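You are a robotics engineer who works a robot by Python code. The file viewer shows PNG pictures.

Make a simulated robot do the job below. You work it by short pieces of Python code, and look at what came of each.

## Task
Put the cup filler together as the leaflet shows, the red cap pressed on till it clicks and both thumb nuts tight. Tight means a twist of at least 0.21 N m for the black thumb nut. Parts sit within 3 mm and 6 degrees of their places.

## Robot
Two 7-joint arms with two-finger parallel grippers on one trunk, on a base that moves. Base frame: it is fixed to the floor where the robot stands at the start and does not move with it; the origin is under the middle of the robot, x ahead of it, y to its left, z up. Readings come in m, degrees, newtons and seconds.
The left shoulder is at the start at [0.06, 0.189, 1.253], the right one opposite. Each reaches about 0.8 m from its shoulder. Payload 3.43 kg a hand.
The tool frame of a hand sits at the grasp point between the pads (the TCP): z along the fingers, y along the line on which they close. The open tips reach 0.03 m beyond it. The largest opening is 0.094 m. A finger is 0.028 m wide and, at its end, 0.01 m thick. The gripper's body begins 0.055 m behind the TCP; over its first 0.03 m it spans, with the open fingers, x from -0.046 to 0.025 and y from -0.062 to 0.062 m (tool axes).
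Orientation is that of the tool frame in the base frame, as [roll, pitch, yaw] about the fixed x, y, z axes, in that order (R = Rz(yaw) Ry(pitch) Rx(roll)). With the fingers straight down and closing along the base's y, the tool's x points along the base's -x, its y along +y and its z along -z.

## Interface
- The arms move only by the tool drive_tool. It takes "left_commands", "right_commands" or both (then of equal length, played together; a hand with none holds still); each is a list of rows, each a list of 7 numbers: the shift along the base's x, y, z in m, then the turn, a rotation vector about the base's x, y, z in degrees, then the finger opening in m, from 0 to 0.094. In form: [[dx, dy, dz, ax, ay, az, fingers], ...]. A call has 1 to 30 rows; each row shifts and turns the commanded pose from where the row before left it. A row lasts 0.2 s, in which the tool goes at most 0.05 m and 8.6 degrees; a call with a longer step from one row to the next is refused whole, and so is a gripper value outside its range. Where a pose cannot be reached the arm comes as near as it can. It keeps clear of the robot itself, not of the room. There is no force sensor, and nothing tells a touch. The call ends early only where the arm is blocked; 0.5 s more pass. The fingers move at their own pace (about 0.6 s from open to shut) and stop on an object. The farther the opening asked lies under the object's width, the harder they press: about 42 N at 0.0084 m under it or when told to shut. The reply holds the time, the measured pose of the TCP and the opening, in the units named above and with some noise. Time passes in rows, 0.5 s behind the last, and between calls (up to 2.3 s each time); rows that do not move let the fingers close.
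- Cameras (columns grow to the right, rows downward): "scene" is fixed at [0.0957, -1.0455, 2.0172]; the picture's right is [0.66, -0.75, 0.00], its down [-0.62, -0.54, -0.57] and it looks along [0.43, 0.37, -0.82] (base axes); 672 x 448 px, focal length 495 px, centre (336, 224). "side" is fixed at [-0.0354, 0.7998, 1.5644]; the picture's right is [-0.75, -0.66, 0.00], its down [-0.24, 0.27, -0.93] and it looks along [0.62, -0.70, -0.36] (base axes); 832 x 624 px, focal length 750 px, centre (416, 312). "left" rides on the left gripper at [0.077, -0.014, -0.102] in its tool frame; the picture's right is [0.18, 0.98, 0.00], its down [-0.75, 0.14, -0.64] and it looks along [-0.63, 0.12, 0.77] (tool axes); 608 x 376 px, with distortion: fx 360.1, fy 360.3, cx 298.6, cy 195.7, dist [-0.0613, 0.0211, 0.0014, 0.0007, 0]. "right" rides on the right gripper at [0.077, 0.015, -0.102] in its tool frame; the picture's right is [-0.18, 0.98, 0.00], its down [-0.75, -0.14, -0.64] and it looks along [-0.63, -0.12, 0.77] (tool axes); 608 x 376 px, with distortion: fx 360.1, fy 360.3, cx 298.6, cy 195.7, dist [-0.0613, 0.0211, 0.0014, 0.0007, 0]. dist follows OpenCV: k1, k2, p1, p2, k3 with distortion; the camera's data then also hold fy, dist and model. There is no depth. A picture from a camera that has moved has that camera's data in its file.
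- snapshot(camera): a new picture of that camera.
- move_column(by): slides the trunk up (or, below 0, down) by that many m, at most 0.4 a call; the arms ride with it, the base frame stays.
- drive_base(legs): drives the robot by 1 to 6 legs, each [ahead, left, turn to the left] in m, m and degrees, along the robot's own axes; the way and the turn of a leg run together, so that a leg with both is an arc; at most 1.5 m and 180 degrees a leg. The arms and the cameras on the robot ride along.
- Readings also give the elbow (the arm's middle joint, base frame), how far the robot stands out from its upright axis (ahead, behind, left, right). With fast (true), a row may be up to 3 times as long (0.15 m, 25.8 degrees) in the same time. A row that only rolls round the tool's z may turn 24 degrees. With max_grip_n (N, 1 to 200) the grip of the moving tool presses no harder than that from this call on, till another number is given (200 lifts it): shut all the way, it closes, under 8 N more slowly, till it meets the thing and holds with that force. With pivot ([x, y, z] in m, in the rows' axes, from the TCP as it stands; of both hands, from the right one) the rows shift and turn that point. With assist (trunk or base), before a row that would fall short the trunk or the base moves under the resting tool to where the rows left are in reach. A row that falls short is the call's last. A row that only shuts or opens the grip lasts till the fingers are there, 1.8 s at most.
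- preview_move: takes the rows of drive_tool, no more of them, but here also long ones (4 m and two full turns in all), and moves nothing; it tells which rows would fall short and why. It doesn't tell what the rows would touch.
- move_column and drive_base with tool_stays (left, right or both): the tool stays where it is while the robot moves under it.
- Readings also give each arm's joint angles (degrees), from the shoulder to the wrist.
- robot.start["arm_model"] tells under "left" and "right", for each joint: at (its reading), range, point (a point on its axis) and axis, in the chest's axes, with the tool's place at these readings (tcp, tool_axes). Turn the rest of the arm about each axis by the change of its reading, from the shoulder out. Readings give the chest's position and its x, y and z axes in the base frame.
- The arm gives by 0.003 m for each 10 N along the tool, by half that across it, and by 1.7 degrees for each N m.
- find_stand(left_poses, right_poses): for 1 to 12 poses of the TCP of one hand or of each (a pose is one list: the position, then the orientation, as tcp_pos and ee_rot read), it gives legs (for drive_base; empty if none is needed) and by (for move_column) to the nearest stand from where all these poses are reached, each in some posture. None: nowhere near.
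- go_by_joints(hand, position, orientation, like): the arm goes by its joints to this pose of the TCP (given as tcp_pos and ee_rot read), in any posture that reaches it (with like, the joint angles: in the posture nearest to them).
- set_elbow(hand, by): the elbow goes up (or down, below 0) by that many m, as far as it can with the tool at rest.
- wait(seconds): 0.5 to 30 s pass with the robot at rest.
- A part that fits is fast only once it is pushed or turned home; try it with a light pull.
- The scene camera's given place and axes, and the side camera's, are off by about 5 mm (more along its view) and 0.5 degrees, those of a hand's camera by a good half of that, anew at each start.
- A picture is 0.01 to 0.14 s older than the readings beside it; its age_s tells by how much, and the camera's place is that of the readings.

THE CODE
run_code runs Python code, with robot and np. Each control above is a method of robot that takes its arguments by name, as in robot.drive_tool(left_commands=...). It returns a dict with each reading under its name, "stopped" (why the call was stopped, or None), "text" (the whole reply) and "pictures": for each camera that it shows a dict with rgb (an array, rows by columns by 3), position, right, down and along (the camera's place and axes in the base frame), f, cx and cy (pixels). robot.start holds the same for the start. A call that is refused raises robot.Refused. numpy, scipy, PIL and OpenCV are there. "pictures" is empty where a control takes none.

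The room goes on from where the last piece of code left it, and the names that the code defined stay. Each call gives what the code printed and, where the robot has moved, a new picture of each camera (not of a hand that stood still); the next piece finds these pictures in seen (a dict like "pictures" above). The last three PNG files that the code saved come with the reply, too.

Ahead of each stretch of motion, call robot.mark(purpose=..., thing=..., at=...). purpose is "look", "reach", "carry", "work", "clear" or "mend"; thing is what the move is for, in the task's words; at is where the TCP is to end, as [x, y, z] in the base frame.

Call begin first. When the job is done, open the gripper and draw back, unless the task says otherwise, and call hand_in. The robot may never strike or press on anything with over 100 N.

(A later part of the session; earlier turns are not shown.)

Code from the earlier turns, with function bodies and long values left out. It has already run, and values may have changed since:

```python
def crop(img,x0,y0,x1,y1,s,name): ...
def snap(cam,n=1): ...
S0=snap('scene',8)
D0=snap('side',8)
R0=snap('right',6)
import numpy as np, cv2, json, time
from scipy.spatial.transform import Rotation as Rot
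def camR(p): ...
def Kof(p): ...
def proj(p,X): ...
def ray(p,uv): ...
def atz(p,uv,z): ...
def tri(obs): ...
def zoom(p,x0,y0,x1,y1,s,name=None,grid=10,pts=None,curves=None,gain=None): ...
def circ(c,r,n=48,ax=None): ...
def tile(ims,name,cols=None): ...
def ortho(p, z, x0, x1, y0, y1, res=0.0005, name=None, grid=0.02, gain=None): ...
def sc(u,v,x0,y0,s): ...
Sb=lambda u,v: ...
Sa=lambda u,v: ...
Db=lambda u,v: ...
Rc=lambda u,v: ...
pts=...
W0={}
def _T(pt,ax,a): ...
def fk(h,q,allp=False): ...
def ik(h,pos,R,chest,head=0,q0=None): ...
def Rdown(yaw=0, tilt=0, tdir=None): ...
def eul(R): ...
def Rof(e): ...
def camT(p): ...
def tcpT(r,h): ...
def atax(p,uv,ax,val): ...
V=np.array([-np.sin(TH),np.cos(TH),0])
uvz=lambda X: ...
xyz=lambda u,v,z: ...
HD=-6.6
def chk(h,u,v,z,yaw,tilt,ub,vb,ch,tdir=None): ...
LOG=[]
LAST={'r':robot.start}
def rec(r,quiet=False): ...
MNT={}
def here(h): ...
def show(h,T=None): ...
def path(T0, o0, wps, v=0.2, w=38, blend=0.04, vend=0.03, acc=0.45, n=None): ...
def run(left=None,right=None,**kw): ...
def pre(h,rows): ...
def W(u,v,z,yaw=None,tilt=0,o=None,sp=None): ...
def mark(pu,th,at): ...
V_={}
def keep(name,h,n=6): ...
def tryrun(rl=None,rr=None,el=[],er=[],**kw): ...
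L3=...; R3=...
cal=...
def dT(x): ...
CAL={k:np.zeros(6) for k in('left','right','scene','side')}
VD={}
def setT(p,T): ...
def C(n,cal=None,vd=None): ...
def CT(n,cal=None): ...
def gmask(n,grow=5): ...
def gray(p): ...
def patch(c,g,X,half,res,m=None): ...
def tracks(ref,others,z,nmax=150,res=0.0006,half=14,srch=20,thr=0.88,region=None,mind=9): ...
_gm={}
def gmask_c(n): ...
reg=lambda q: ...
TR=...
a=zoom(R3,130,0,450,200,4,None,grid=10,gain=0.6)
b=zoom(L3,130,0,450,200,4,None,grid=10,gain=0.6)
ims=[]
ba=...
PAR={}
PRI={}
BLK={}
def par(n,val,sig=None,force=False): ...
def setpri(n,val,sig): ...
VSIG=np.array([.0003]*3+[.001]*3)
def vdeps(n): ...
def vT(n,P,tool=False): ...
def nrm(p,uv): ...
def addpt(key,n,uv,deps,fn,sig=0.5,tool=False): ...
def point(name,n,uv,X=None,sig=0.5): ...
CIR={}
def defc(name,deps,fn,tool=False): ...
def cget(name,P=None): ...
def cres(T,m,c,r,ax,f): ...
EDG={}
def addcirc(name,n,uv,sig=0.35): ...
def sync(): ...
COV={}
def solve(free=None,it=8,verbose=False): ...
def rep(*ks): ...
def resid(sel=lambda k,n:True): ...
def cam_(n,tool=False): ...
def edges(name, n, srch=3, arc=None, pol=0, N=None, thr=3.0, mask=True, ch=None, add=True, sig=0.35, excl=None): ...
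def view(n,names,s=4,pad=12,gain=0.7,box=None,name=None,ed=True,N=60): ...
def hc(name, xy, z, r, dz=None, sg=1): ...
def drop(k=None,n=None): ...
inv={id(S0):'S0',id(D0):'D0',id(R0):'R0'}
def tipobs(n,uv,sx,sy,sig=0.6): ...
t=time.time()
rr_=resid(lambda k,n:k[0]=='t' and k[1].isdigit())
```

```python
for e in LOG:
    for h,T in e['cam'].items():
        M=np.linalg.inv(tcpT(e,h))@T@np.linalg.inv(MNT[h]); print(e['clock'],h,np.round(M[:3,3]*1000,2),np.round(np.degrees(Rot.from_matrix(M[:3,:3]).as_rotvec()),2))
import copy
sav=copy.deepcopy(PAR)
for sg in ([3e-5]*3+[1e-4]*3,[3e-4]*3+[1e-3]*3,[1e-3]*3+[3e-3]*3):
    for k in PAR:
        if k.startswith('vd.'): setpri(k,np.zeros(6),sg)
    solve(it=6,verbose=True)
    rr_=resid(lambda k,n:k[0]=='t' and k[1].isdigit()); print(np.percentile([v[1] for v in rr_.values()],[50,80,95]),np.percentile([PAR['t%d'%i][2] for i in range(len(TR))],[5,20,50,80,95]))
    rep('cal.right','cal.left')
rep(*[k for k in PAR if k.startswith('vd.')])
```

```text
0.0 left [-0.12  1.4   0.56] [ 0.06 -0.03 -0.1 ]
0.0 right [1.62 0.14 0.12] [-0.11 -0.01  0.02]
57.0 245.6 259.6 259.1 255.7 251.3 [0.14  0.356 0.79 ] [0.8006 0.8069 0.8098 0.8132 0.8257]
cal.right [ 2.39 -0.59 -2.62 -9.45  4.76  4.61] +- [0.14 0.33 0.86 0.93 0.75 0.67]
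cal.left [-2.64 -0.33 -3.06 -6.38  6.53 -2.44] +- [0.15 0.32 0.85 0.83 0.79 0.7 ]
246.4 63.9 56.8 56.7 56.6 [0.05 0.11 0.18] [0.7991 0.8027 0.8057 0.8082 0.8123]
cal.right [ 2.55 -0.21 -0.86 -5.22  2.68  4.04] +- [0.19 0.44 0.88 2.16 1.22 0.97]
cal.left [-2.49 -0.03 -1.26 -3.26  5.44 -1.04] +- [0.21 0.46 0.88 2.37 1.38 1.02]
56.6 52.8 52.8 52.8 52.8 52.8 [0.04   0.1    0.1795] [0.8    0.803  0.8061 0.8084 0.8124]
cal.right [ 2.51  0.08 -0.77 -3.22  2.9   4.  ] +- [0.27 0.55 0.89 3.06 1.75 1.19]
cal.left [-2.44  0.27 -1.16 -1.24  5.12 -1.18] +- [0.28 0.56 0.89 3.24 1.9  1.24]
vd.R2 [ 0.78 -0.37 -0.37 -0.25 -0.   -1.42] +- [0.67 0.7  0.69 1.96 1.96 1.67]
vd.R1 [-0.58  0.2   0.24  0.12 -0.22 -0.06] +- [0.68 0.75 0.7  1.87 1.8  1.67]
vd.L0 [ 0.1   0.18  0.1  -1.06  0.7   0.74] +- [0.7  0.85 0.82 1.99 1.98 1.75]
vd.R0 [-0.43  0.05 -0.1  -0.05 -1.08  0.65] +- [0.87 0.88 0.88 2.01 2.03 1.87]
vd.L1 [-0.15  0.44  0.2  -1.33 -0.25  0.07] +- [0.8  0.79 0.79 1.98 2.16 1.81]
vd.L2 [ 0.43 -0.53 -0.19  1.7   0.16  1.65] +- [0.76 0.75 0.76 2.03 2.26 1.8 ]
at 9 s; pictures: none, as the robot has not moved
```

```python
VSIG[:]=[4e-4]*3+[1.2e-3]*3
for k in PAR:
    if k.startswith('vd.'): setpri(k,np.zeros(6),VSIG)
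solve(it=4)
par('zt',0.80,0.003); par('cup.h',0.04,0.005); par('cup.ro',0.018,0.002); par('cup.ri',0.015,0.002)
def defcup(k,xy,z='zt'):
    par(k,xy[:2],0.02); hc(k+'.to',k,[z,'cup.h'],'cup.ro');hc(k+'.ti',k,[z,'cup.h'],'cup.ri');hc(k+'.b',k,z,'cup.ro')
for k in 'ABCDE': defcup('cup'+k,PAR['p.cup'+k])
defcup('cupF',atz(cam_('L3'),(290,113),0.8395))
par('ch',atz(cam_('R3'),(292,108.5),0.852)[:2],0.02);par('ch.h',0.052,0.01);par('ch.ro',0.022,0.003);par('ch.ri',0.014,0.003);par('ch.rb',0.014,0.003)
hc('ch.to','ch',['zt','ch.h'],'ch.ro');hc('ch.ti','ch',['zt','ch.h'],'ch.ri');hc('ch.b','ch','zt','ch.rb')
par('nut2',atz(cam_('R3'),(412.3,44.5),0.814)[:2],0.02);par('nut.h',0.014,0.005);par('nut.ro',0.014,0.003);par('nut.ri',0.004,0.002)
hc('nut2.to','nut2',['zt','nut.h'],'nut.ro');hc('nut2.ti','nut2',['zt','nut.h'],'nut.ri');hc('nut2.b','nut2','zt','nut.ro')
print(uvz(np.r_[PAR['cupF'],0]),uvz(np.r_[PAR['ch'],0]),uvz(np.r_[PAR['nut2'],0]))
cp=lambda k:[k+'.to',k+'.ti',k+'.b']
ims=[view('L3',cp('cupF')),view('R3',cp('ch')),view('R3',cp('nut2')),view('R2',cp('cupE'),6),view('R2',cp('cupA'),7),view('L0',cp('cupE'),7),view('D0',cp('cupF'),7),view('D0',cp('ch'),7),view('L2',cp('nut2'),8)]
tile(ims,'a.png',3)
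```

```text
[0.9357 0.5143 0.    ] [ 0.9234 -0.0432  0.    ] [0.9303 0.0381 0.    ]
at 9 s; pictures: a.png
```

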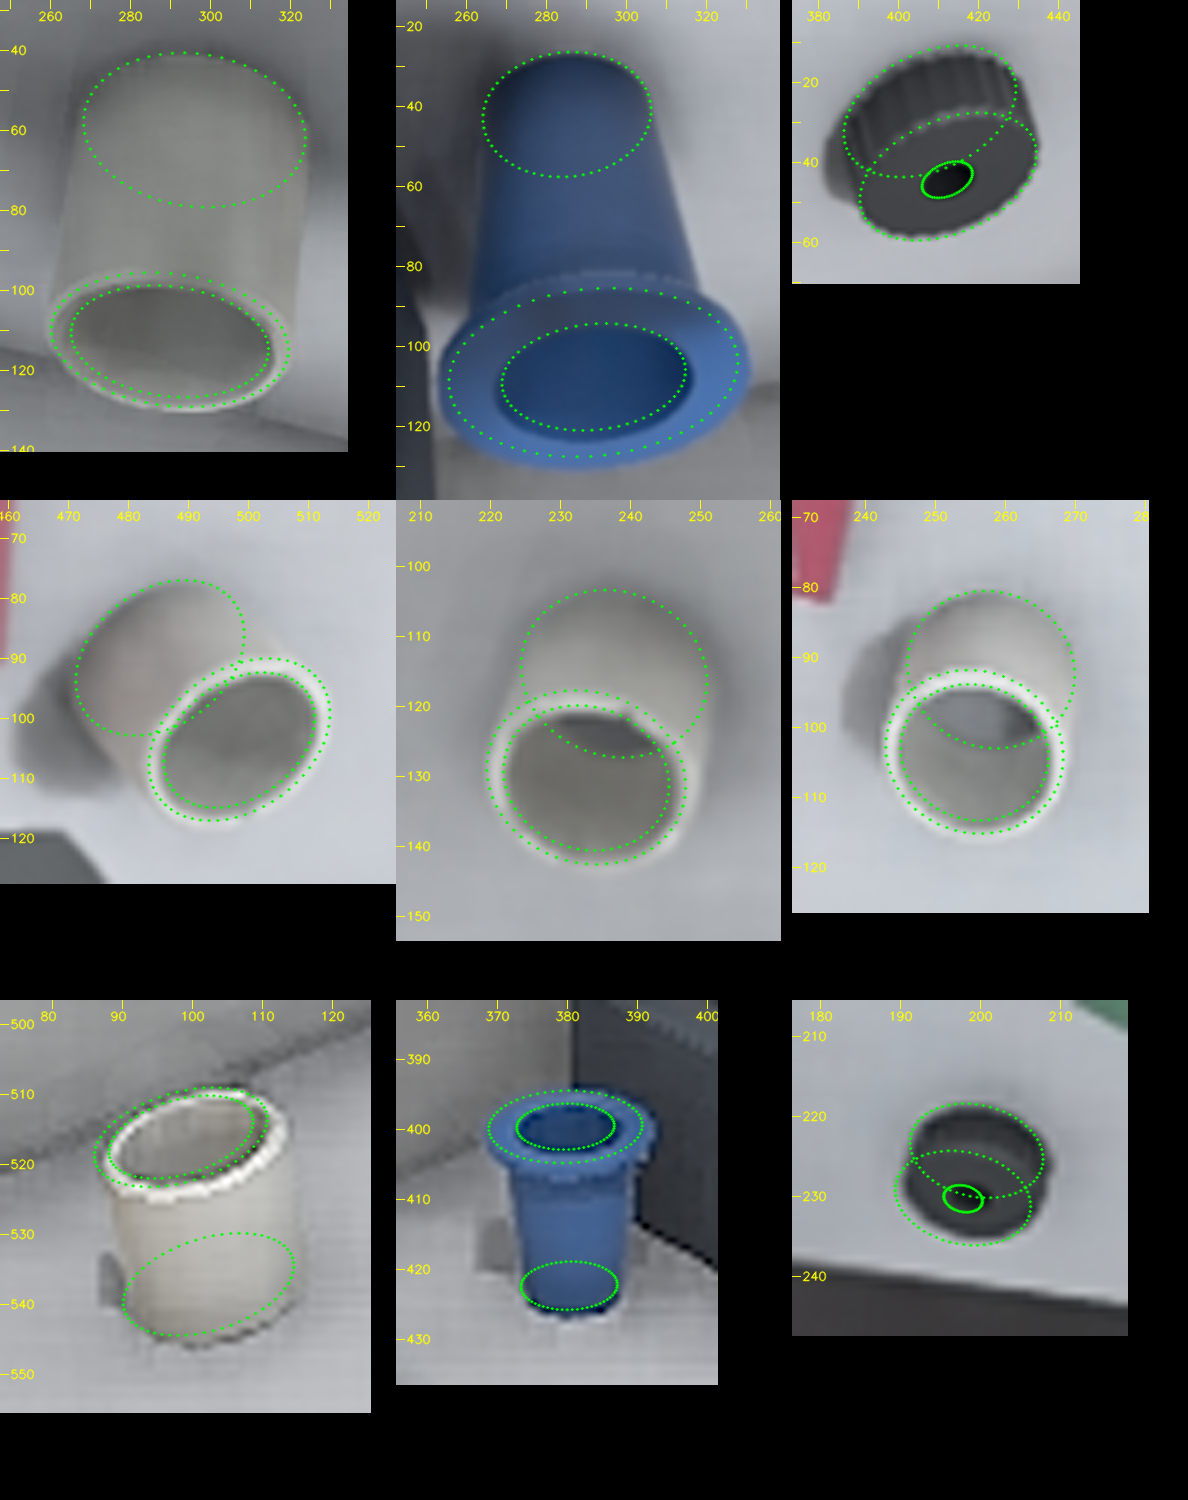

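```python
def fitcup(k,n,s=2.5,b=True):
    edges(k+'.ti',n,s,pol=1)
    edges(k+'.to',n,min(s,1.5),arc=(180,75),pol=-1)
for it in range(2):
    s=3 if it==0 else 1.5
    for k,ns in (('cupA',['R0','R1','R2','S0','D0']),('cupB',['R0','R1','S0','D0']),('cupE',['R0','R1','R2','L0','S0','D0']),('cupF',['L3','D0','S0']),('cupC',['S0','D0']),('cupD',['S0'])):
        for n in ns:
            if n in('S0','D0'): edges(k+'.ti',n,2 if it==0 else 1,pol=1,sig=0.8)
            else: fitcup(k,n,s)
    edges('cupF.b','L3',2,arc=(0,70),pol=-1)
    edges('ch.ti','R3',s,pol=1);edges('ch.to','R3',s+1,arc=(180,80),ch=[1,0,-1],pol=1);edges('ch.b','R3',2,arc=(0,70),ch=[1,0,-1],pol=1)
    edges('ch.ti','D0',2,pol=1,sig=0.8);edges('ch.b','D0',2,arc=(0,70),pol=1,sig=0.8);edges('ch.ti','S0',2,pol=1,sig=0.8)
    edges('nut2.ti','R3',2,pol=1)
    for n in('R3','L1','L2','D0'): edges('nut2.to',n,2,arc=(180,80),pol=1,sig=0.6);edges('nut2.b',n,2,arc=(0,70),pol=1,sig=0.6)
    solve(it=5)
rep('zt','cup.h','cup.ro','cup.ri','ch.h','ch.ro','ch.ri','ch.rb','nut.h','nut.ro','nut.ri','cal.right','cal.left','vd.R3','vd.L3','ch','cupF')
def pu(k): return np.round(uvz(np.r_[PAR[k][:2],0])[:2],4)
print([(k,pu(k)) for k in('cupF','ch','nut2','cupA','cupB','cupC','cupD','cupE')])
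print(resid(lambda k,n:k[:2] in('ch','nu') or k[:4]=='cupF'))
c=cam_('R3')
print('box bottom edge',uvz(atz(c,(204,0),PAR['zt'][0])),uvz(atz(c,(249.5,95),PAR['zt'][0])))
for k,o in {'box1':[(cam_('S0'),(309,117.3)),(cam_('D0'),(380.5,377.8)),(c,(254.5,178))],'box3':[(cam_('S0'),(284,133.5)),(cam_('D0'),(415.5,396.5)),(c,(190.5,90))]}.items():
    X,e=tri(o);print(k,uvz(X),e)
ims=[view('L3',cp('cupF')),view('R3',cp('ch')),view('R3',cp('nut2'))];tile(ims,'a.png',3)
```

```text
zt [799.55] +- [0.94]
cup.h [40.09] +- [0.32]
cup.ro [18.79] +- [0.09]
cup.ri [15.84] +- [0.06]
ch.h [53.31] +- [0.41]
ch.ro [23.95] +- [0.21]
ch.ri [15.31] +- [0.13]
ch.rb [13.81] +- [0.38]
nut.h [14.09] +- [0.4]
nut.ro [13.3] +- [0.21]
nut.ri [4.08] +- [0.1]
cal.right [ 2.6  -0.27 -1.17 -5.85  2.27  3.95] +- [0.17 0.39 0.75 1.39 1.04 0.83]
cal.left [-2.43 -0.08 -1.59 -3.8   4.6  -0.81] +- [0.17 0.39 0.75 1.29 1.09 0.93]
vd.R3 [-0.05  0.21  0.06 -0.31 -0.09  0.04] +- [0.36 0.35 0.39 1.14 1.16 1.18]
vd.L3 [ 0.05 -0.12  0.03  0.18  0.14 -0.02] +- [0.37 0.38 0.38 1.18 1.17 1.2 ]
ch [ 913.3  -149.19] +- [1.21 0.51]
cupF [990.17 403.49] +- [1.2  0.49]
[('cupF', array([0.9372, 0.5146])), ('ch', array([ 0.9244, -0.0432])), ('nut2', array([0.9312, 0.0387])), ('cupA', array([ 0.4861, -0.3533])), ('cupB', array([ 0.4943, -0.4514])), ('cupC', array([ 0.7444, -0.7256])), ('cupD', array([ 0.842 , -0.8525])), ('cupE', array([ 0.5116, -0.0242]))]
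{('cupF.ti', 'L3'): (73, 0.74), ('cupF.to', 'L3'): (39, 0.4), ('cupF.ti', 'D0'): (28, 0.21), ('cupF.ti', 'S0'): (16, 0.43), ('cupF.b', 'L3'): (30, 0.52), ('ch.ti', 'R3'): (75, 0.1), ('ch.to', 'R3'): (53, 0.1), ('ch.b', 'R3'): (22, 0.17), ('ch.ti', 'D0'): (23, 0.26), ('ch.b', 'D0'): (7, 0.35), ('ch.ti', 'S0'): (14, 0.91), ('nut2.ti', 'R3'): (17, 0.08), ('nut2.to', 'R3'): (25, 0.44), ('nut2.b', 'R3'): (20, 1.07), ('nut2.to', 'L1'): (9, 0.17), ('nut2.b', 'L1'): (8, 0.17), ('nut2.to', 'L2'): (11, 0.21), ('nut2.b', 'L2'): (8, 0.11), ('nut2.to', 'D0'): (9, 0.2), ('nut2.b', 'D0'): (7, 0.36)}
box bottom edge [ 0.8792 -0.0816  0.7996] [ 0.9718 -0.0817  0.7996]
box1 [ 0.9727 -0.0815  0.8718] [[-0.3, -0.7], [-0.4, 0.2], [-0.3, -0.1]]
box3 [ 0.8669 -0.0825  0.8707] [[-0.0, -1.0], [-1.4, -0.7], [-0.3, -0.3]]
at 9 s; pictures: a.png
```

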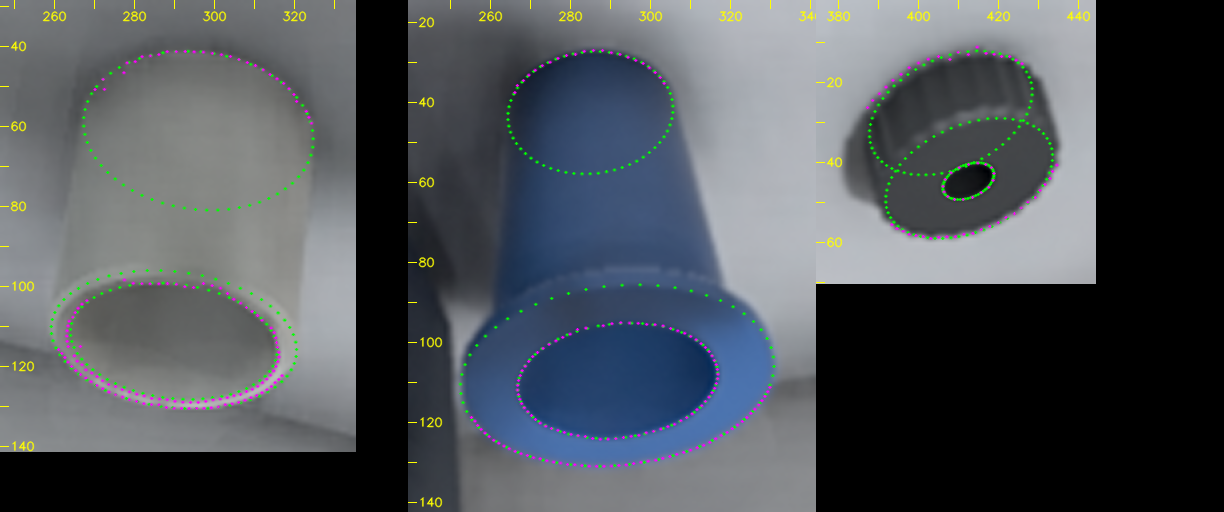

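```python
ZT=PAR['zt'][0]
def at(X,R,pt): return np.asarray(X,float)-R@np.asarray(pt,float)
def p3(k,z): return np.r_[PAR[k][:2],z]
Rl=Rdown(11+HD,32); gl=at(p3('cupF',0.835),Rl,[0,0,0.016])
Rr=Rdown(-45+HD,35); gr=at(p3('ch',0.851),Rr,[-0.002,0,0.022])
up=np.array([0,0,1.])
rl=path(here('left'),0.06,[(gl-Rl[:,2]*0.035,Rl,0.056),(gl,Rl,0.056,0.06)],v=0.12)
rr=path(here('right'),0.056,[(gr-Rr[:,2]*0.05,Rr,0.055),(gr-Rr[:,2]*0.022,Rr,0.055,0.06)],v=0.12,w=30)
q,e=ik('right',gr,Rr,np.array(LAST['r']['chest position']),-7,q0=LAST['r']['right_joint angles']);print(q,e,[np.round(uvz(Rot.from_euler('z',-7,degrees=True).apply(x)+LAST['r']['chest position']),3) for x in fk('right',q,True)[1][3:6]])
mark('reach','blue chute and white cup',gr)
if tryrun(rl,rr,[],[[*(Rr[:,2]*0.022),0,0,0,0.055]]):
    R4=keep('R4','right');L4=keep('L4','left'); print(uvz(gl),uvz(gr-Rr[:,2]*0.022))
```

```text
[ -5.1717  89.5781  -7.8673  43.8142 135.991  -38.9663 -98.9778] 0.000973908253045508 [array([0.592, 0.03 , 1.165]), array([0.682, 0.038, 1.142]), array([0.831, 0.05 , 1.036])]
left uvz [0.9277 0.5132 0.8509] rot [  0.01 -31.85  10.96] open 0.056 q [11.8, 87.6, -2.8, 41.4, 0.7, 21.7, -1.2] chest [0.234, 0.1665, 1.171]
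right uvz [ 0.905  -0.0239  0.8865] rot [  0.37 -35.35 -45.2 ] open 0.0551 q [-6.2, 75.9, 8.1, 43.4, -46.4, 37.9, 84.7] chest [0.234, 0.1665, 1.171]
[0.9289 0.513  0.8486] [ 0.9054 -0.0242  0.8859]
at 12 s; pictures: scene, right, left, side
```

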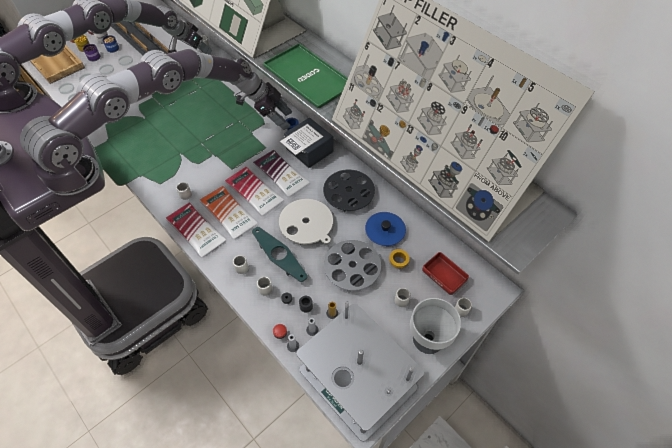

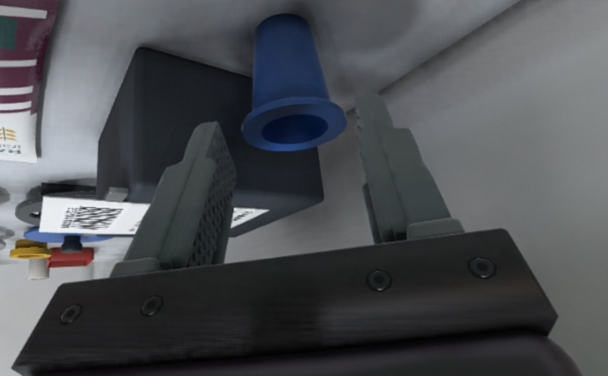

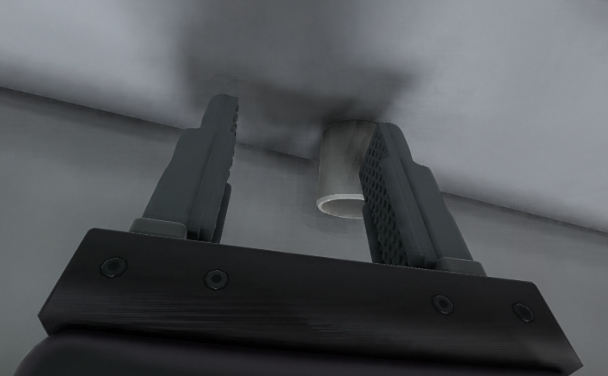

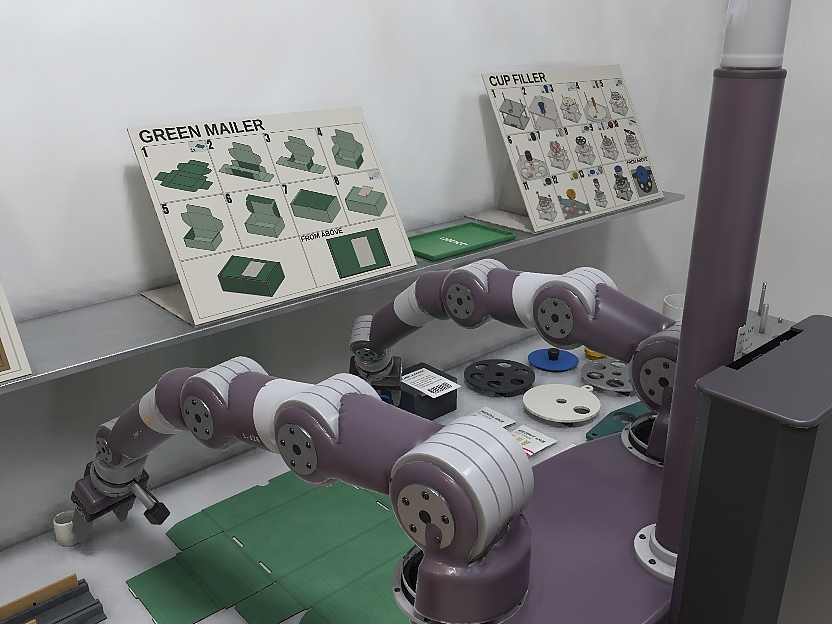

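```python
D4=keep('D4','side',3)
print(np.round(np.array(rl),4))
X=atz(cam_('L4'),(345,205),0.8396); print(uvz(X))
print(uvz(atz(cam_('D4'),(64.5,517.5),0.8396)))
a=zoom(D4,30,440,190,570,5,None,gain=0.6); b=zoom(L4,280,100,440,230,5,None,gain=0.5); tile([a,b],'a.png')
print(LAST['r']['text'])
```

```text
[[ 0.0149  0.0003 -0.0114  0.0374 -0.6623  0.0011  0.056 ]
 [ 0.0178  0.0003 -0.0137  0.0449 -0.7949  0.0014  0.056 ]
 [ 0.0105  0.0004 -0.0103  0.0252 -0.4454  0.0008  0.056 ]
 [ 0.0068  0.0004 -0.0089  0.      0.      0.      0.056 ]
 [ 0.0061  0.0005 -0.0096  0.      0.      0.      0.056 ]
 [ 0.0052  0.0004 -0.0084  0.      0.      0.      0.056 ]]
[0.9768 0.5542 0.8396]
[0.9738 0.5567 0.8396]
clock: 11.7
left_tcp_pos: [0.9812, 0.4023, 0.8502]
left_ee_rot: [179.9, 31.9, -175.9]
left_opening: 0.056
left_joint angles: [11.8, 87.6, -2.8, 41.4, 0.7, 21.7, -1.2]
left_elbow: [0.6323, 0.3744, 1.1592]
right_tcp_pos: [0.8964, -0.1287, 0.8862]
right_ee_rot: [179.8, 35.3, 128.4]
right_opening: 0.0551
right_joint angles: [-6.2, 75.9, 8.1, 43.4, -46.4, 37.9, 84.7]
right_elbow: [0.5819, -0.029, 1.1919]
left joints allow a turn about the tool's z of: [170.0, -170.0]
right joints allow a turn about the tool's z of: [90.0, -250.0]
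trunk travel left (down, up): [-0.745, 0.245]
robot x, y, heading: [0.231, 0.1654, -7.0]
stands out: [0.75, 0.263, 0.371, 0.266]
chest position: [0.234, 0.1665, 1.171]
chest axes: [[0.9926, -0.1215, -0.0032], [0.1215, 0.9926, -0.0005], [0.0032, 0.0001, 1.0]]
at 12 s; pictures: a.png
```

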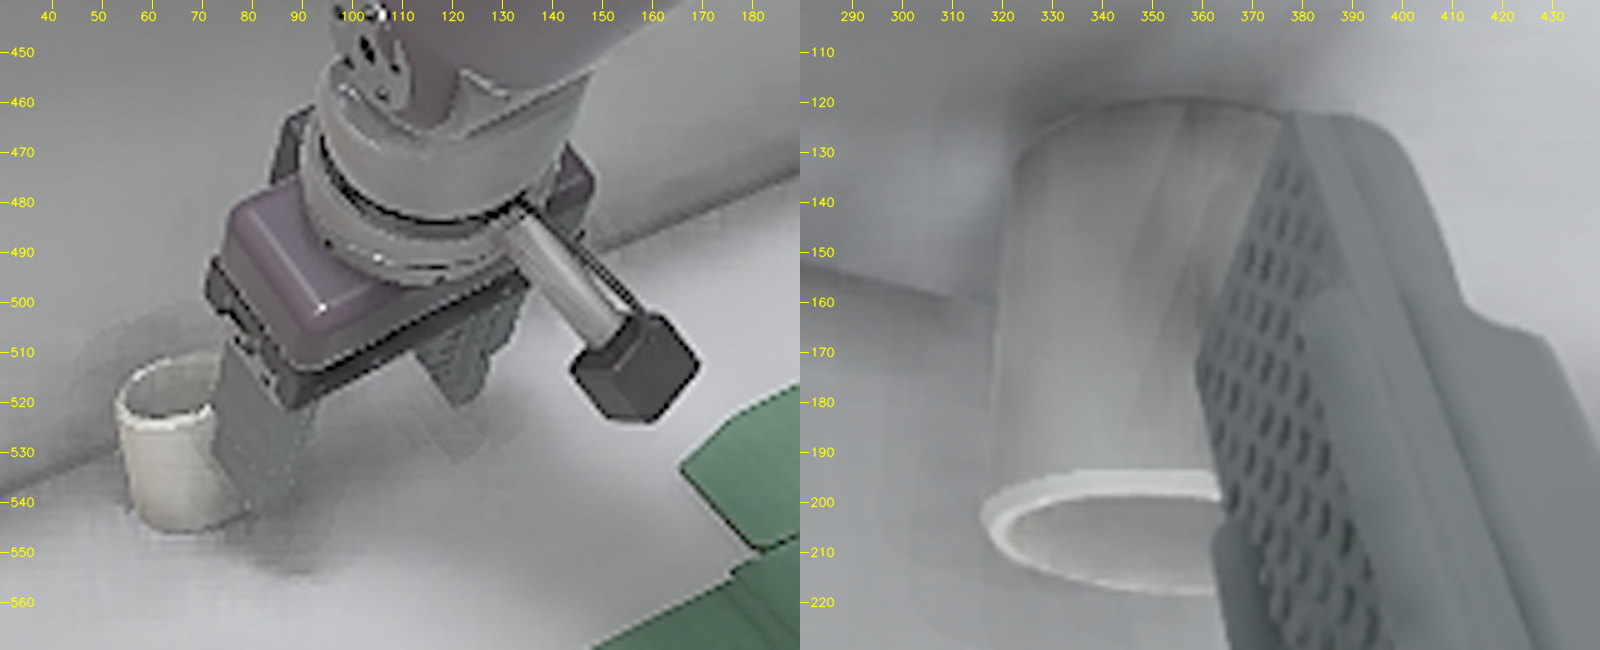

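```python
for it in range(2):
    s=3-it*1.5
    edges('ch.ti','R4',s,pol=1);edges('ch.to','R4',s,arc=(180,80),ch=[1,0,-1],pol=1);edges('ch.b','R4',s,arc=(0,70),ch=[1,0,-1],pol=1)
    solve(it=4)
rep('zt','ch.h','ch.ro','ch.ri','vd.R4','vd.R3','cal.right');print(pu('ch'),resid(lambda k,n:n=='R4'))
def Tv(n): vdeps(n); return V_[n]['T']@dT(PAR['vd.'+n])
def intool(n,X): T=Tv(n); return (np.asarray(X)-T[:3,3])@T[:3,:3]
print('flange in tool',intool('R4',p3('ch',PAR['zt'][0]+PAR['ch.h'][0]-0.002)))
defcup('cupF2',atz(cam_('L4'),(345,205),0.8396))
view('R4',cp('ch'),4,name='a.png',box=(190,0,420,200))
```

```text
zt [800.27] +- [0.63]
ch.h [53.11] +- [0.29]
ch.ro [24.05] +- [0.15]
ch.ri [15.34] +- [0.09]
vd.R4 [ 0.57 -0.21  0.54  0.17  0.45 -0.05] +- [0.3  0.36 0.32 1.15 1.14 1.17]
vd.R3 [-0.48  0.23 -0.37 -0.31 -0.45 -0.02] +- [0.29 0.33 0.35 1.14 1.12 1.18]
cal.right [ 2.55 -0.42 -1.24 -6.91  2.52  3.86] +- [0.17 0.35 0.6  1.21 1.02 0.81]
[ 0.9249 -0.0433] {('ch.ti', 'R4'): (103, 0.11), ('ch.to', 'R4'): (71, 0.21), ('ch.b', 'R4'): (32, 0.22)}
flange in tool [-0.0029  0.0004  0.0442]
at 12 s; pictures: a.png
```

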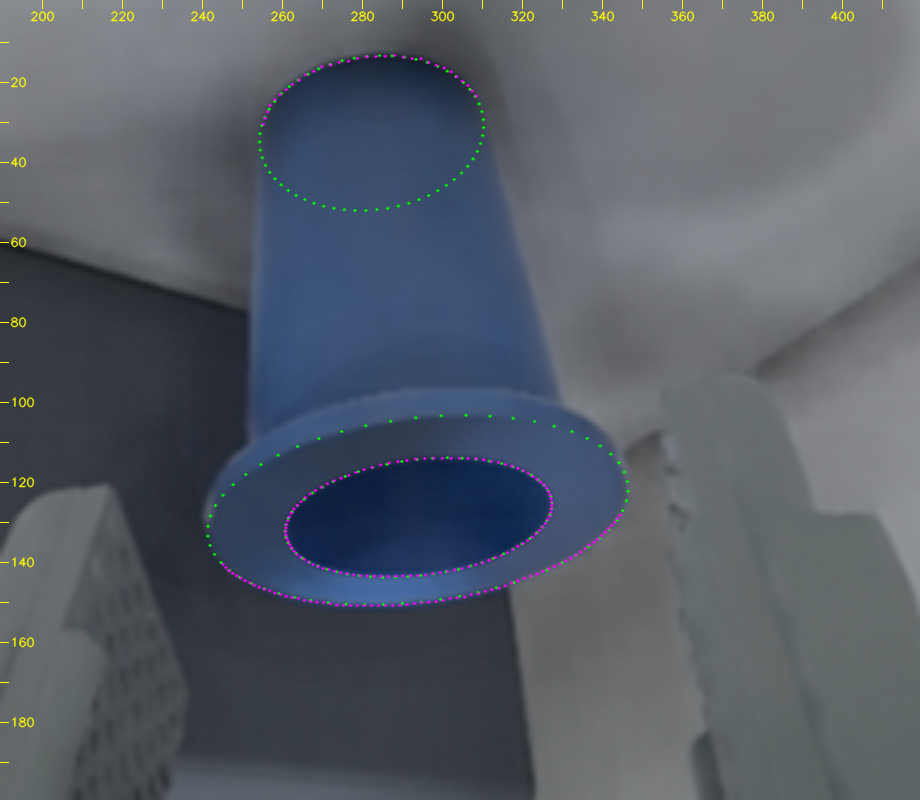

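```python
def lin(d,o,n,rv=(0,0,0),ease=True):
    t=np.linspace(0,1,n+1); s=(1-np.cos(np.pi*t))/2*0.6+0.4*t if ease else t
    return [[*map(float,np.asarray(d)*k),*map(float,np.asarray(rv)*k),float(o)] for k in np.diff(s)]
def grip(h,n,o=0.0):
    r=run(**{h:[[0,0,0,0,0,0,o]]},max_grip_n=n); print('grip',h,r[h+'_opening']); return r
T=Tv('R4')
run(right=lin(T[:3,:3]@[-0.0009,0.0004,0.022],0.055,5)); show('right')
R5=keep('R5','right')
edges('ch.ti','R5',3,pol=1);edges('ch.to','R5',3,arc=(180,60),ch=[1,0,-1],pol=1);edges('ch.b','R5',3,arc=(0,70),ch=[1,0,-1],pol=1)
solve(free=['vd.R5']);rep('vd.R5');print(resid(lambda k,n:n=='R5'))
q=intool('R5',p3('ch',PAR['zt'][0]+PAR['ch.h'][0]-0.0015));print(q)
if np.abs(PAR['vd.R5'][:3]).max()<0.0015 and abs(q[1])<0.002 and 0.018<q[2]<0.0255 and max(v[1] for v in resid(lambda k,n:n=='R5').values())<0.6:
    grip('right',22); R6=keep('R6','right')
```

```text
right uvz [ 0.9167 -0.0333  0.8689] rot [  0.32 -35.3  -45.23] open 0.0551 q [-5.1, 84.1, 3.5, 36.3, -43.2, 39.8, 79.8] chest [0.2339, 0.1665, 1.171]
vd.R5 [ 0.63 -1.02  0.05  0.3   0.35 -0.06] +- [0.09 0.08 0.15 1.13 1.08 1.17]
{('ch.ti', 'R5'): (114, 0.13), ('ch.to', 'R5'): (53, 0.19), ('ch.b', 'R5'): (35, 0.35)}
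[-0.0013 -0.0003  0.0213]
grip right 0.0462
at 15 s; pictures: scene, right, side
```

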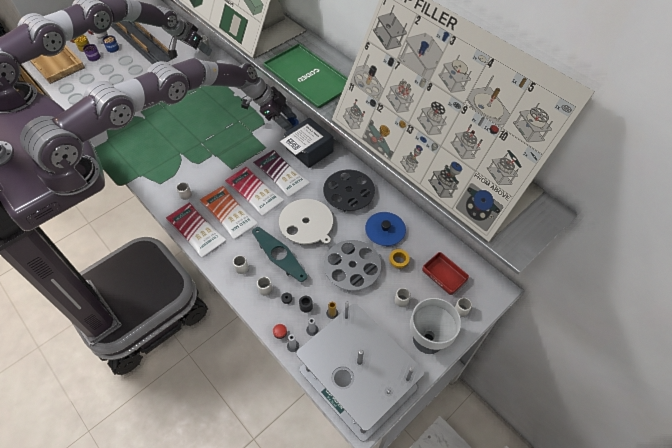

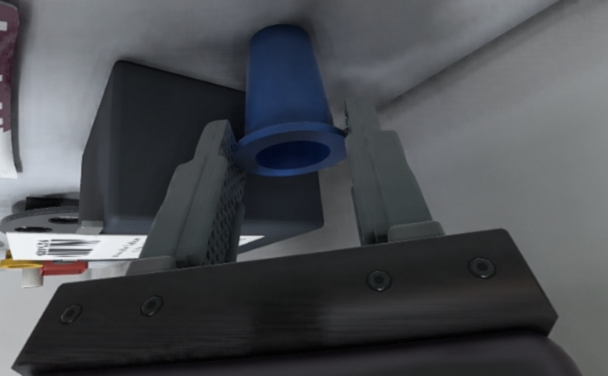

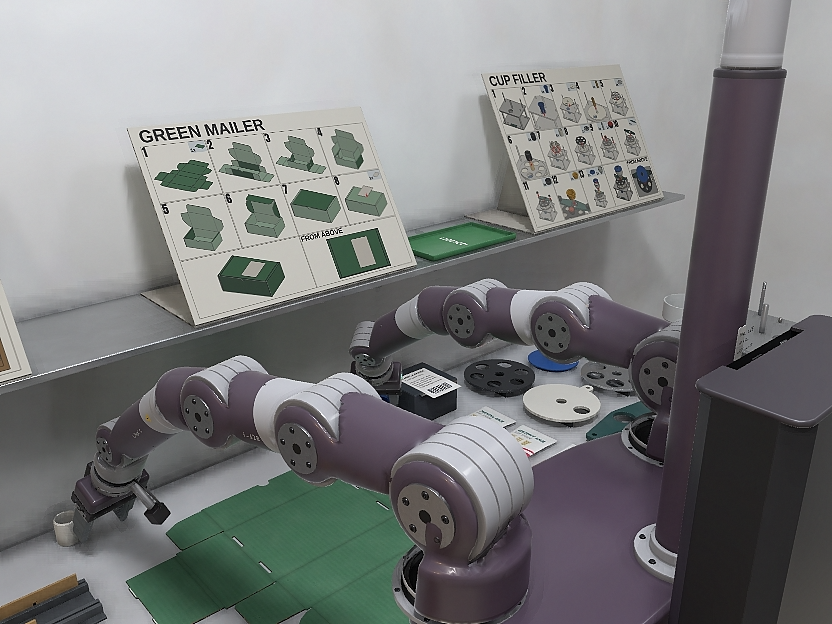

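```python
# shelf edge from the fixed cameras
cs,cd=cam_('S0'),cam_('D0')
def plane(c,a,b): n=np.cross(ray(c,a),ray(c,b));return n,n@c['position']
n1,d1=plane(cs,(240,54.5),(519,271.5)); n2,d2=plane(cd,(340,291.5),(620,215.5))
for v in(-0.8,-0.3,0.0,0.5): print('shelf edge',uvz(np.linalg.solve([n1,n2,V],[d1,d2,v])))
for it in range(2):
    edges('cupF2.ti','L4',3,pol=1);edges('cupF2.to','L4',2,arc=(180,75),pol=-1);edges('cupF2.b','L4',3,arc=(0,70),pol=1);edges('cupF2.ti','D4',2,pol=1,sig=0.8,excl=lambda a:a[0]>70);solve(free=['cupF2'])
print(pu('cupF2'),resid(lambda k,n:k[:5]=='cupF2'))
Rl=Rdown(0+HD,35); gl=at(p3('cupF2',0.835),Rl,[0,0,0.016])
Tl=here('left');Tr=here('right')
rl=path(Tl,0.056,[(Tl[:3,3]+xyz(-0.03,0,0.006),None,0.066),(gl+xyz(-0.062,0,0.012),Rl,0.066)],v=0.07,w=20,blend=0.015)
rr=path(Tr,0,[(Tr[:3,3]+xyz(-0.004,0.004,0.022),None,0,0.08),W(0.80,-0.01,0.93,-45,35),W(0.66,-0.05,1.05,-60,35)],v=0.18,blend=[0.012,0.06])
mark('carry','blue chute',xyz(0.66,-0.05,1.05))
if tryrun(rl,rr):
    L5=keep('L5','left');R7=keep('R7','right')
```

```text
shelf edge [ 0.815 -0.8    1.147]
shelf edge [ 0.807  -0.3     1.1542]
shelf edge [0.8022 0.     1.1584]
shelf edge [0.7942 0.5    1.1656]
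[0.9778 0.5572] {('cupF2.ti', 'L4'): (53, 0.89), ('cupF2.to', 'L4'): (27, 0.92), ('cupF2.b', 'L4'): (12, 1.89), ('cupF2.ti', 'D4'): (18, 1.79)}
left uvz [0.9061 0.5581 0.8586] rot [ -0.19 -35.04   0.01] open 0.0661 q [19.4, 78.8, 7.9, 43.6, 34.8, 19.3, -49.1] chest [0.2348, 0.1666, 1.1713]
right uvz [ 0.6581 -0.0505  1.0515] rot [ -0.09 -35.28 -59.95] open 0.0462 q [-8.9, 4.2, 39.8, 100.7, -60.8, 37.9, 119.0] chest [0.2348, 0.1666, 1.1713]
at 18 s; pictures: scene, right, left, side
```

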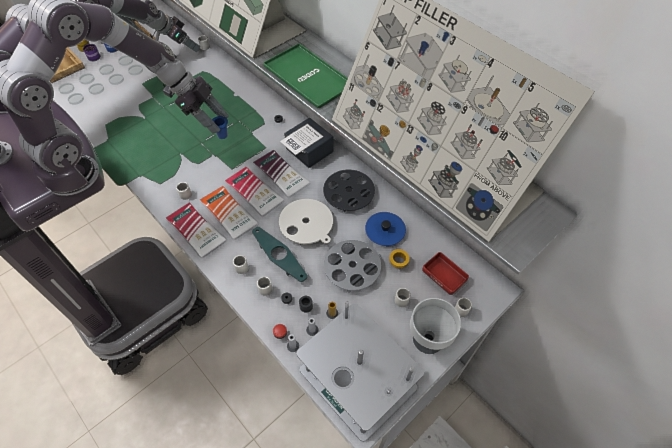

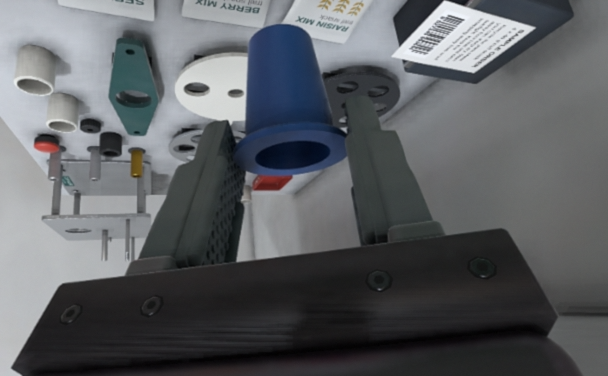

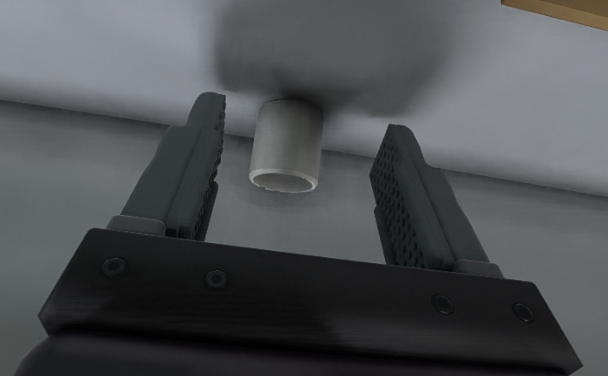

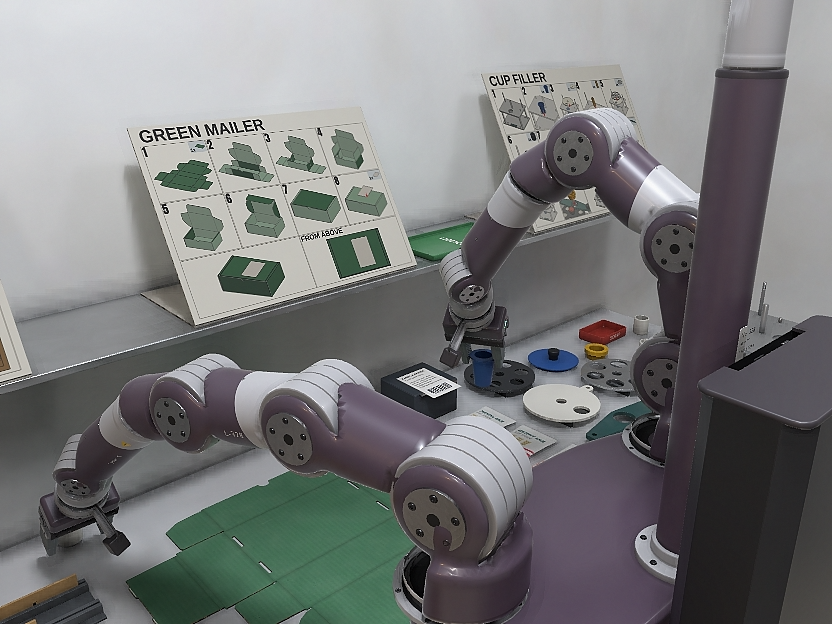

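```python
S1=keep('S1','scene',3)
zoom(S1,60,230,230,400,6,'a.png',gain=0.6,curves=[proj(cam_('S1'),[xyz(0.21+a,0.191+b,z) for a in np.linspace(-.23,.23,24) for b in(-.25,.25) for z in (0.05,)]+[xyz(0.21+a,0.191+b,0.05) for b in np.linspace(-.25,.25,24) for a in(-.23,.23)]),proj(cam_('S1'),[xyz(0.21+.23,0.191+b,0.27) for b in np.linspace(-.25,.25,24)])])
print(uvz(atz(cam_('R0'),(448,30),0)),uvz(atz(cam_('R0'),(172,51),0)))
PAR['cupF2'][:]=atz(cam_('L5'),(283.5,180),0.8404)[:2];drop('cupF2')
for it in range(3):
    edges('cupF2.ti','L5',2,pol=1);edges('cupF2.to','L5',2,arc=(180,75),pol=-1);edges('cupF2.b','L5',3,arc=(0,60),pol=1);solve(free=['cupF2'])
print(pu('cupF2'),resid(lambda k,n:k[:5]=='cupF2'))
view('L5',cp('cupF2'),5,name='b.png')
```

```text
[0.5076 0.0948 0.    ] [ 0.5096 -0.894   0.    ]
[0.9706 0.5549] {('cupF2.ti', 'L5'): (90, 1.04), ('cupF2.to', 'L5'): (45, 0.78), ('cupF2.b', 'L5'): (17, 1.33)}
at 18 s; pictures: a.png, b.png
```

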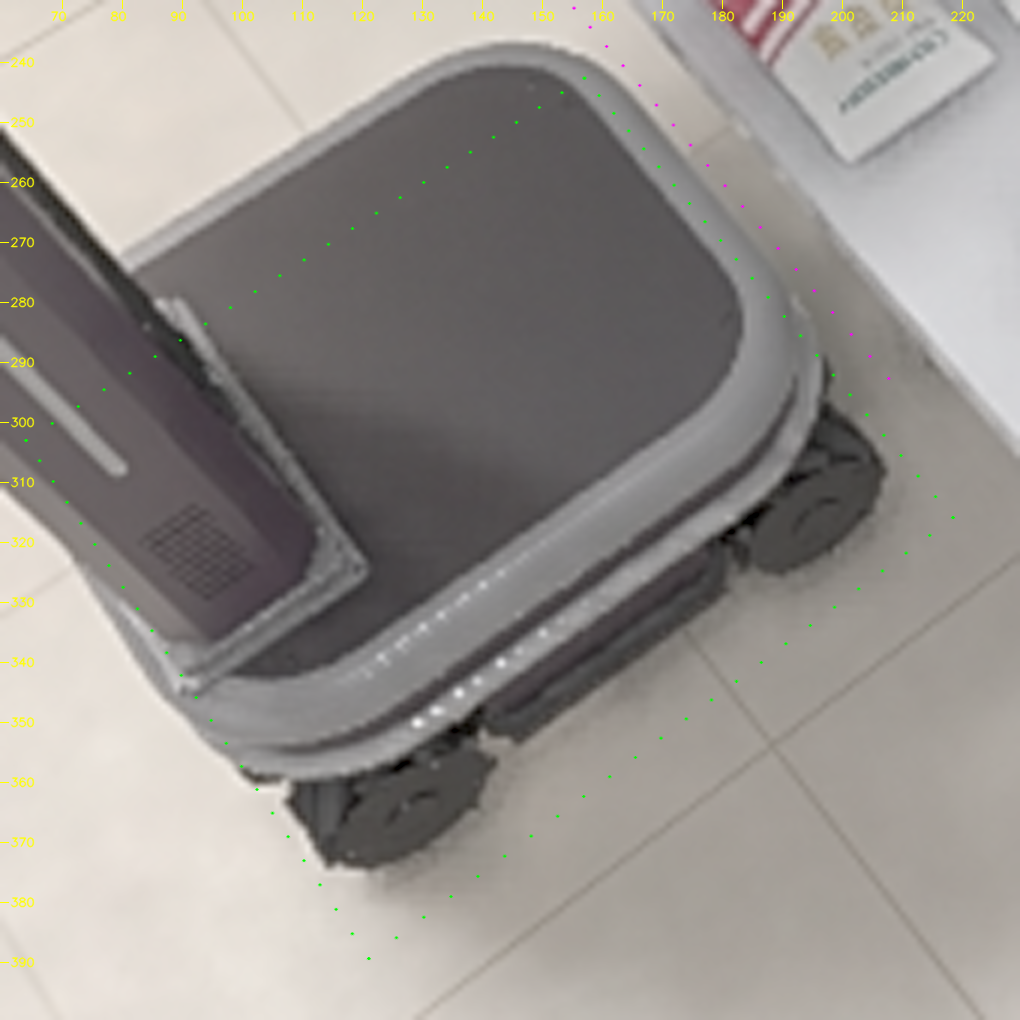

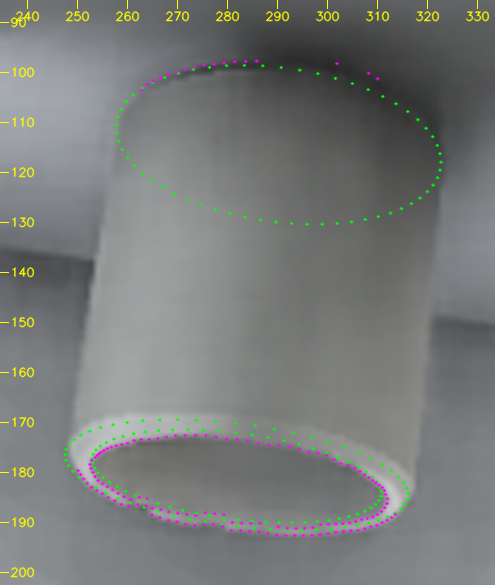

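```python
Rl=Rdown(0+HD,35); gl=at(p3('cupF2',0.835),Rl,[0,0,0.016])
mark('mend','white cup that was pushed aside',gl)
r=rec(robot.drive_base(legs=[[0.035,0.10,0]],tool_stays='left')); print(r['stopped'],uvz(np.array(r['chest position'])),r['robot x, y, heading'])
Tl=show('left'); L6=keep('L6','left')
def cupfit(k,n,free=None,s=3):
    for it in range(3):
        edges(k+'.ti',n,s if it==0 else 1.5,pol=1);edges(k+'.to',n,2 if it else s,arc=(180,75),pol=-1);solve(free=free or [k,'vd.'+n],it=3)
    print(k,pu(k),resid(lambda a,m:a.startswith(k+'.') and m==n))
cupfit('cupF2','L6')
q=intool('L6',p3('cupF2',0.835));print(q)
d=Tv('L6')[:3,:3]@(q-[0,0,0.016])
if abs(q[1])<0.006 and tryrun(lin(d,0.066,8)):
    L7=keep('L7','left');cupfit('cupF2','L7',['vd.L7']);rep('vd.L7');print(intool('L7',p3('cupF2',0.835)))
```

```text
None [0.2482 0.2929 1.1722] [0.2772, 0.2602, -6.8]
left uvz [0.906  0.5577 0.8592] rot [ -0.17 -35.07   0.06] open 0.0661 q [9.6, 57.3, 33.6, 51.1, 59.6, 6.2, -67.2] chest [0.2802, 0.2624, 1.1722]
cupF2 [0.9709 0.5545] {('cupF2.ti', 'L6'): (90, 0.49), ('cupF2.to', 'L6'): (45, 0.38)}
[-0.0397 -0.004   0.0568]
left uvz [0.9617 0.5546 0.8501] rot [ -0.02 -34.91   0.05] open 0.0661 q [8.3, 85.8, -7.1, 55.1, 22.2, 12.3, -28.4] chest [0.2803, 0.2613, 1.1717]
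cupF2 [0.9709 0.5545] {('cupF2.ti', 'L7'): (75, 0.74)}
vd.L7 [-0.03 -0.19  0.08 -0.    0.12  0.02] +- [0.22 0.18 0.32 1.19 1.17 1.2 ]
[0.0012 0.0001 0.0176]
at 22 s; pictures: scene, right, left, side
```

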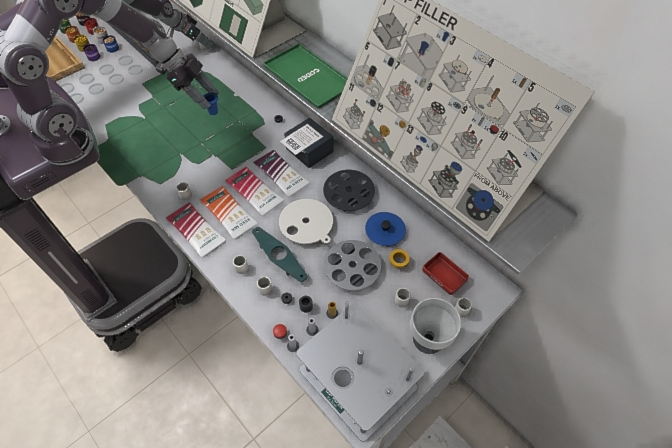

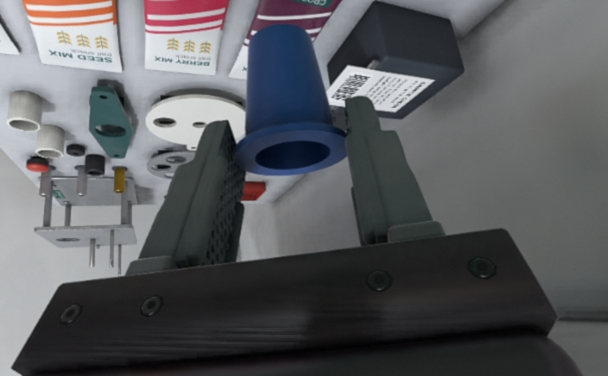

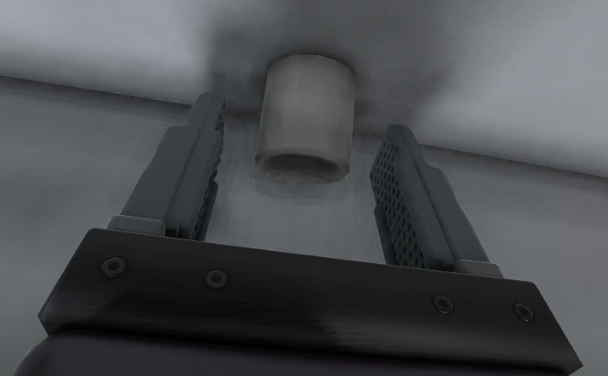

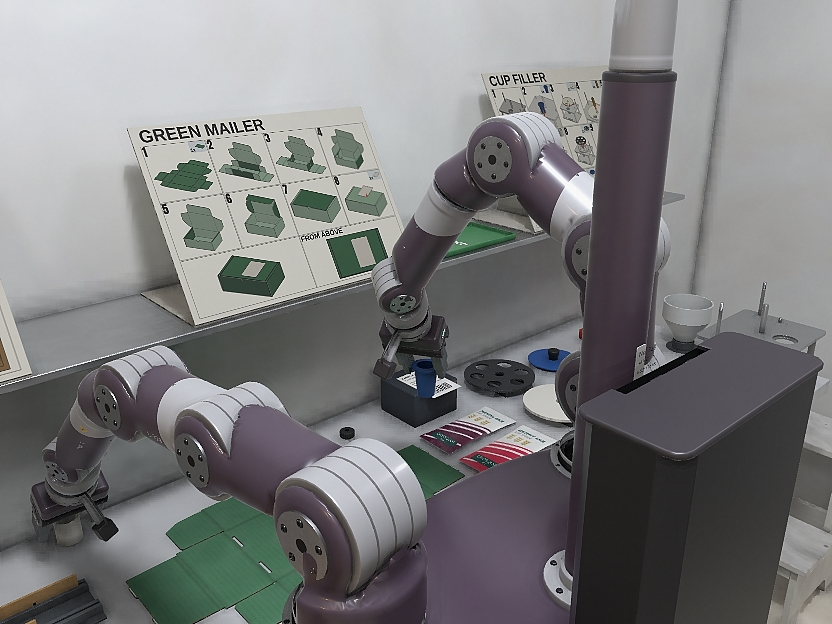

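```python
mark('reach','white cup',gl)
grip('left',22); L8=keep('L8','left')
Tl=here('left')
mark('carry','white cup and blue chute, to the frame',xyz(0.66,0.58,1.0))
rl=path(Tl,0,[(Tl[:3,3]+xyz(-0.012,0,0.02),Rdown(-4+HD,35),0,0.08),W(0.84,0.56,0.905,-24,35),W(0.66,0.58,0.97,-40,35)],v=0.17,blend=[0.012,0.06])
if 0.033<LAST['r']['left_opening']<0.04 and tryrun(rl):
    rec(robot.move_column(by=0.13))
    c=uvz(np.array([*LAST['r']['robot x, y, heading'][:2],0]))
    r=rec(robot.drive_base(legs=[[float(0.245-c[0]),float(-0.30-c[1]),0]])); print(r['stopped'],uvz(np.array(r['chest position'])),r['robot x, y, heading'])
    show('left');show('right');L9=keep('L9','left');R8=keep('R8','right')
```

```text
grip left 0.0361
left uvz [0.6599 0.5819 0.9691] rot [ -0.4  -35.43 -39.98] open 0.0361 q [34.4, 14.0, 45.5, 101.0, 77.2, 35.0, -145.5] chest [0.2792, 0.2624, 1.1764]
None [ 0.2407 -0.296   1.3021] [0.2044, -0.3167, -7.3]
left uvz [ 0.6576 -0.0109  1.1013] rot [ -0.2  -35.35 -40.6 ] open 0.0361 q [34.4, 14.9, 42.9, 102.9, 77.4, 34.9, -145.8] chest [0.2051, -0.3217, 1.3021]
right uvz [ 0.6845 -0.5416  1.1803] rot [  0.13 -35.08 -60.53] open 0.0462 q [-8.8, 3.9, 40.4, 100.2, -60.6, 37.9, 118.6] chest [0.2051, -0.3217, 1.3021]
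at 32 s; pictures: scene, right, left, side
```

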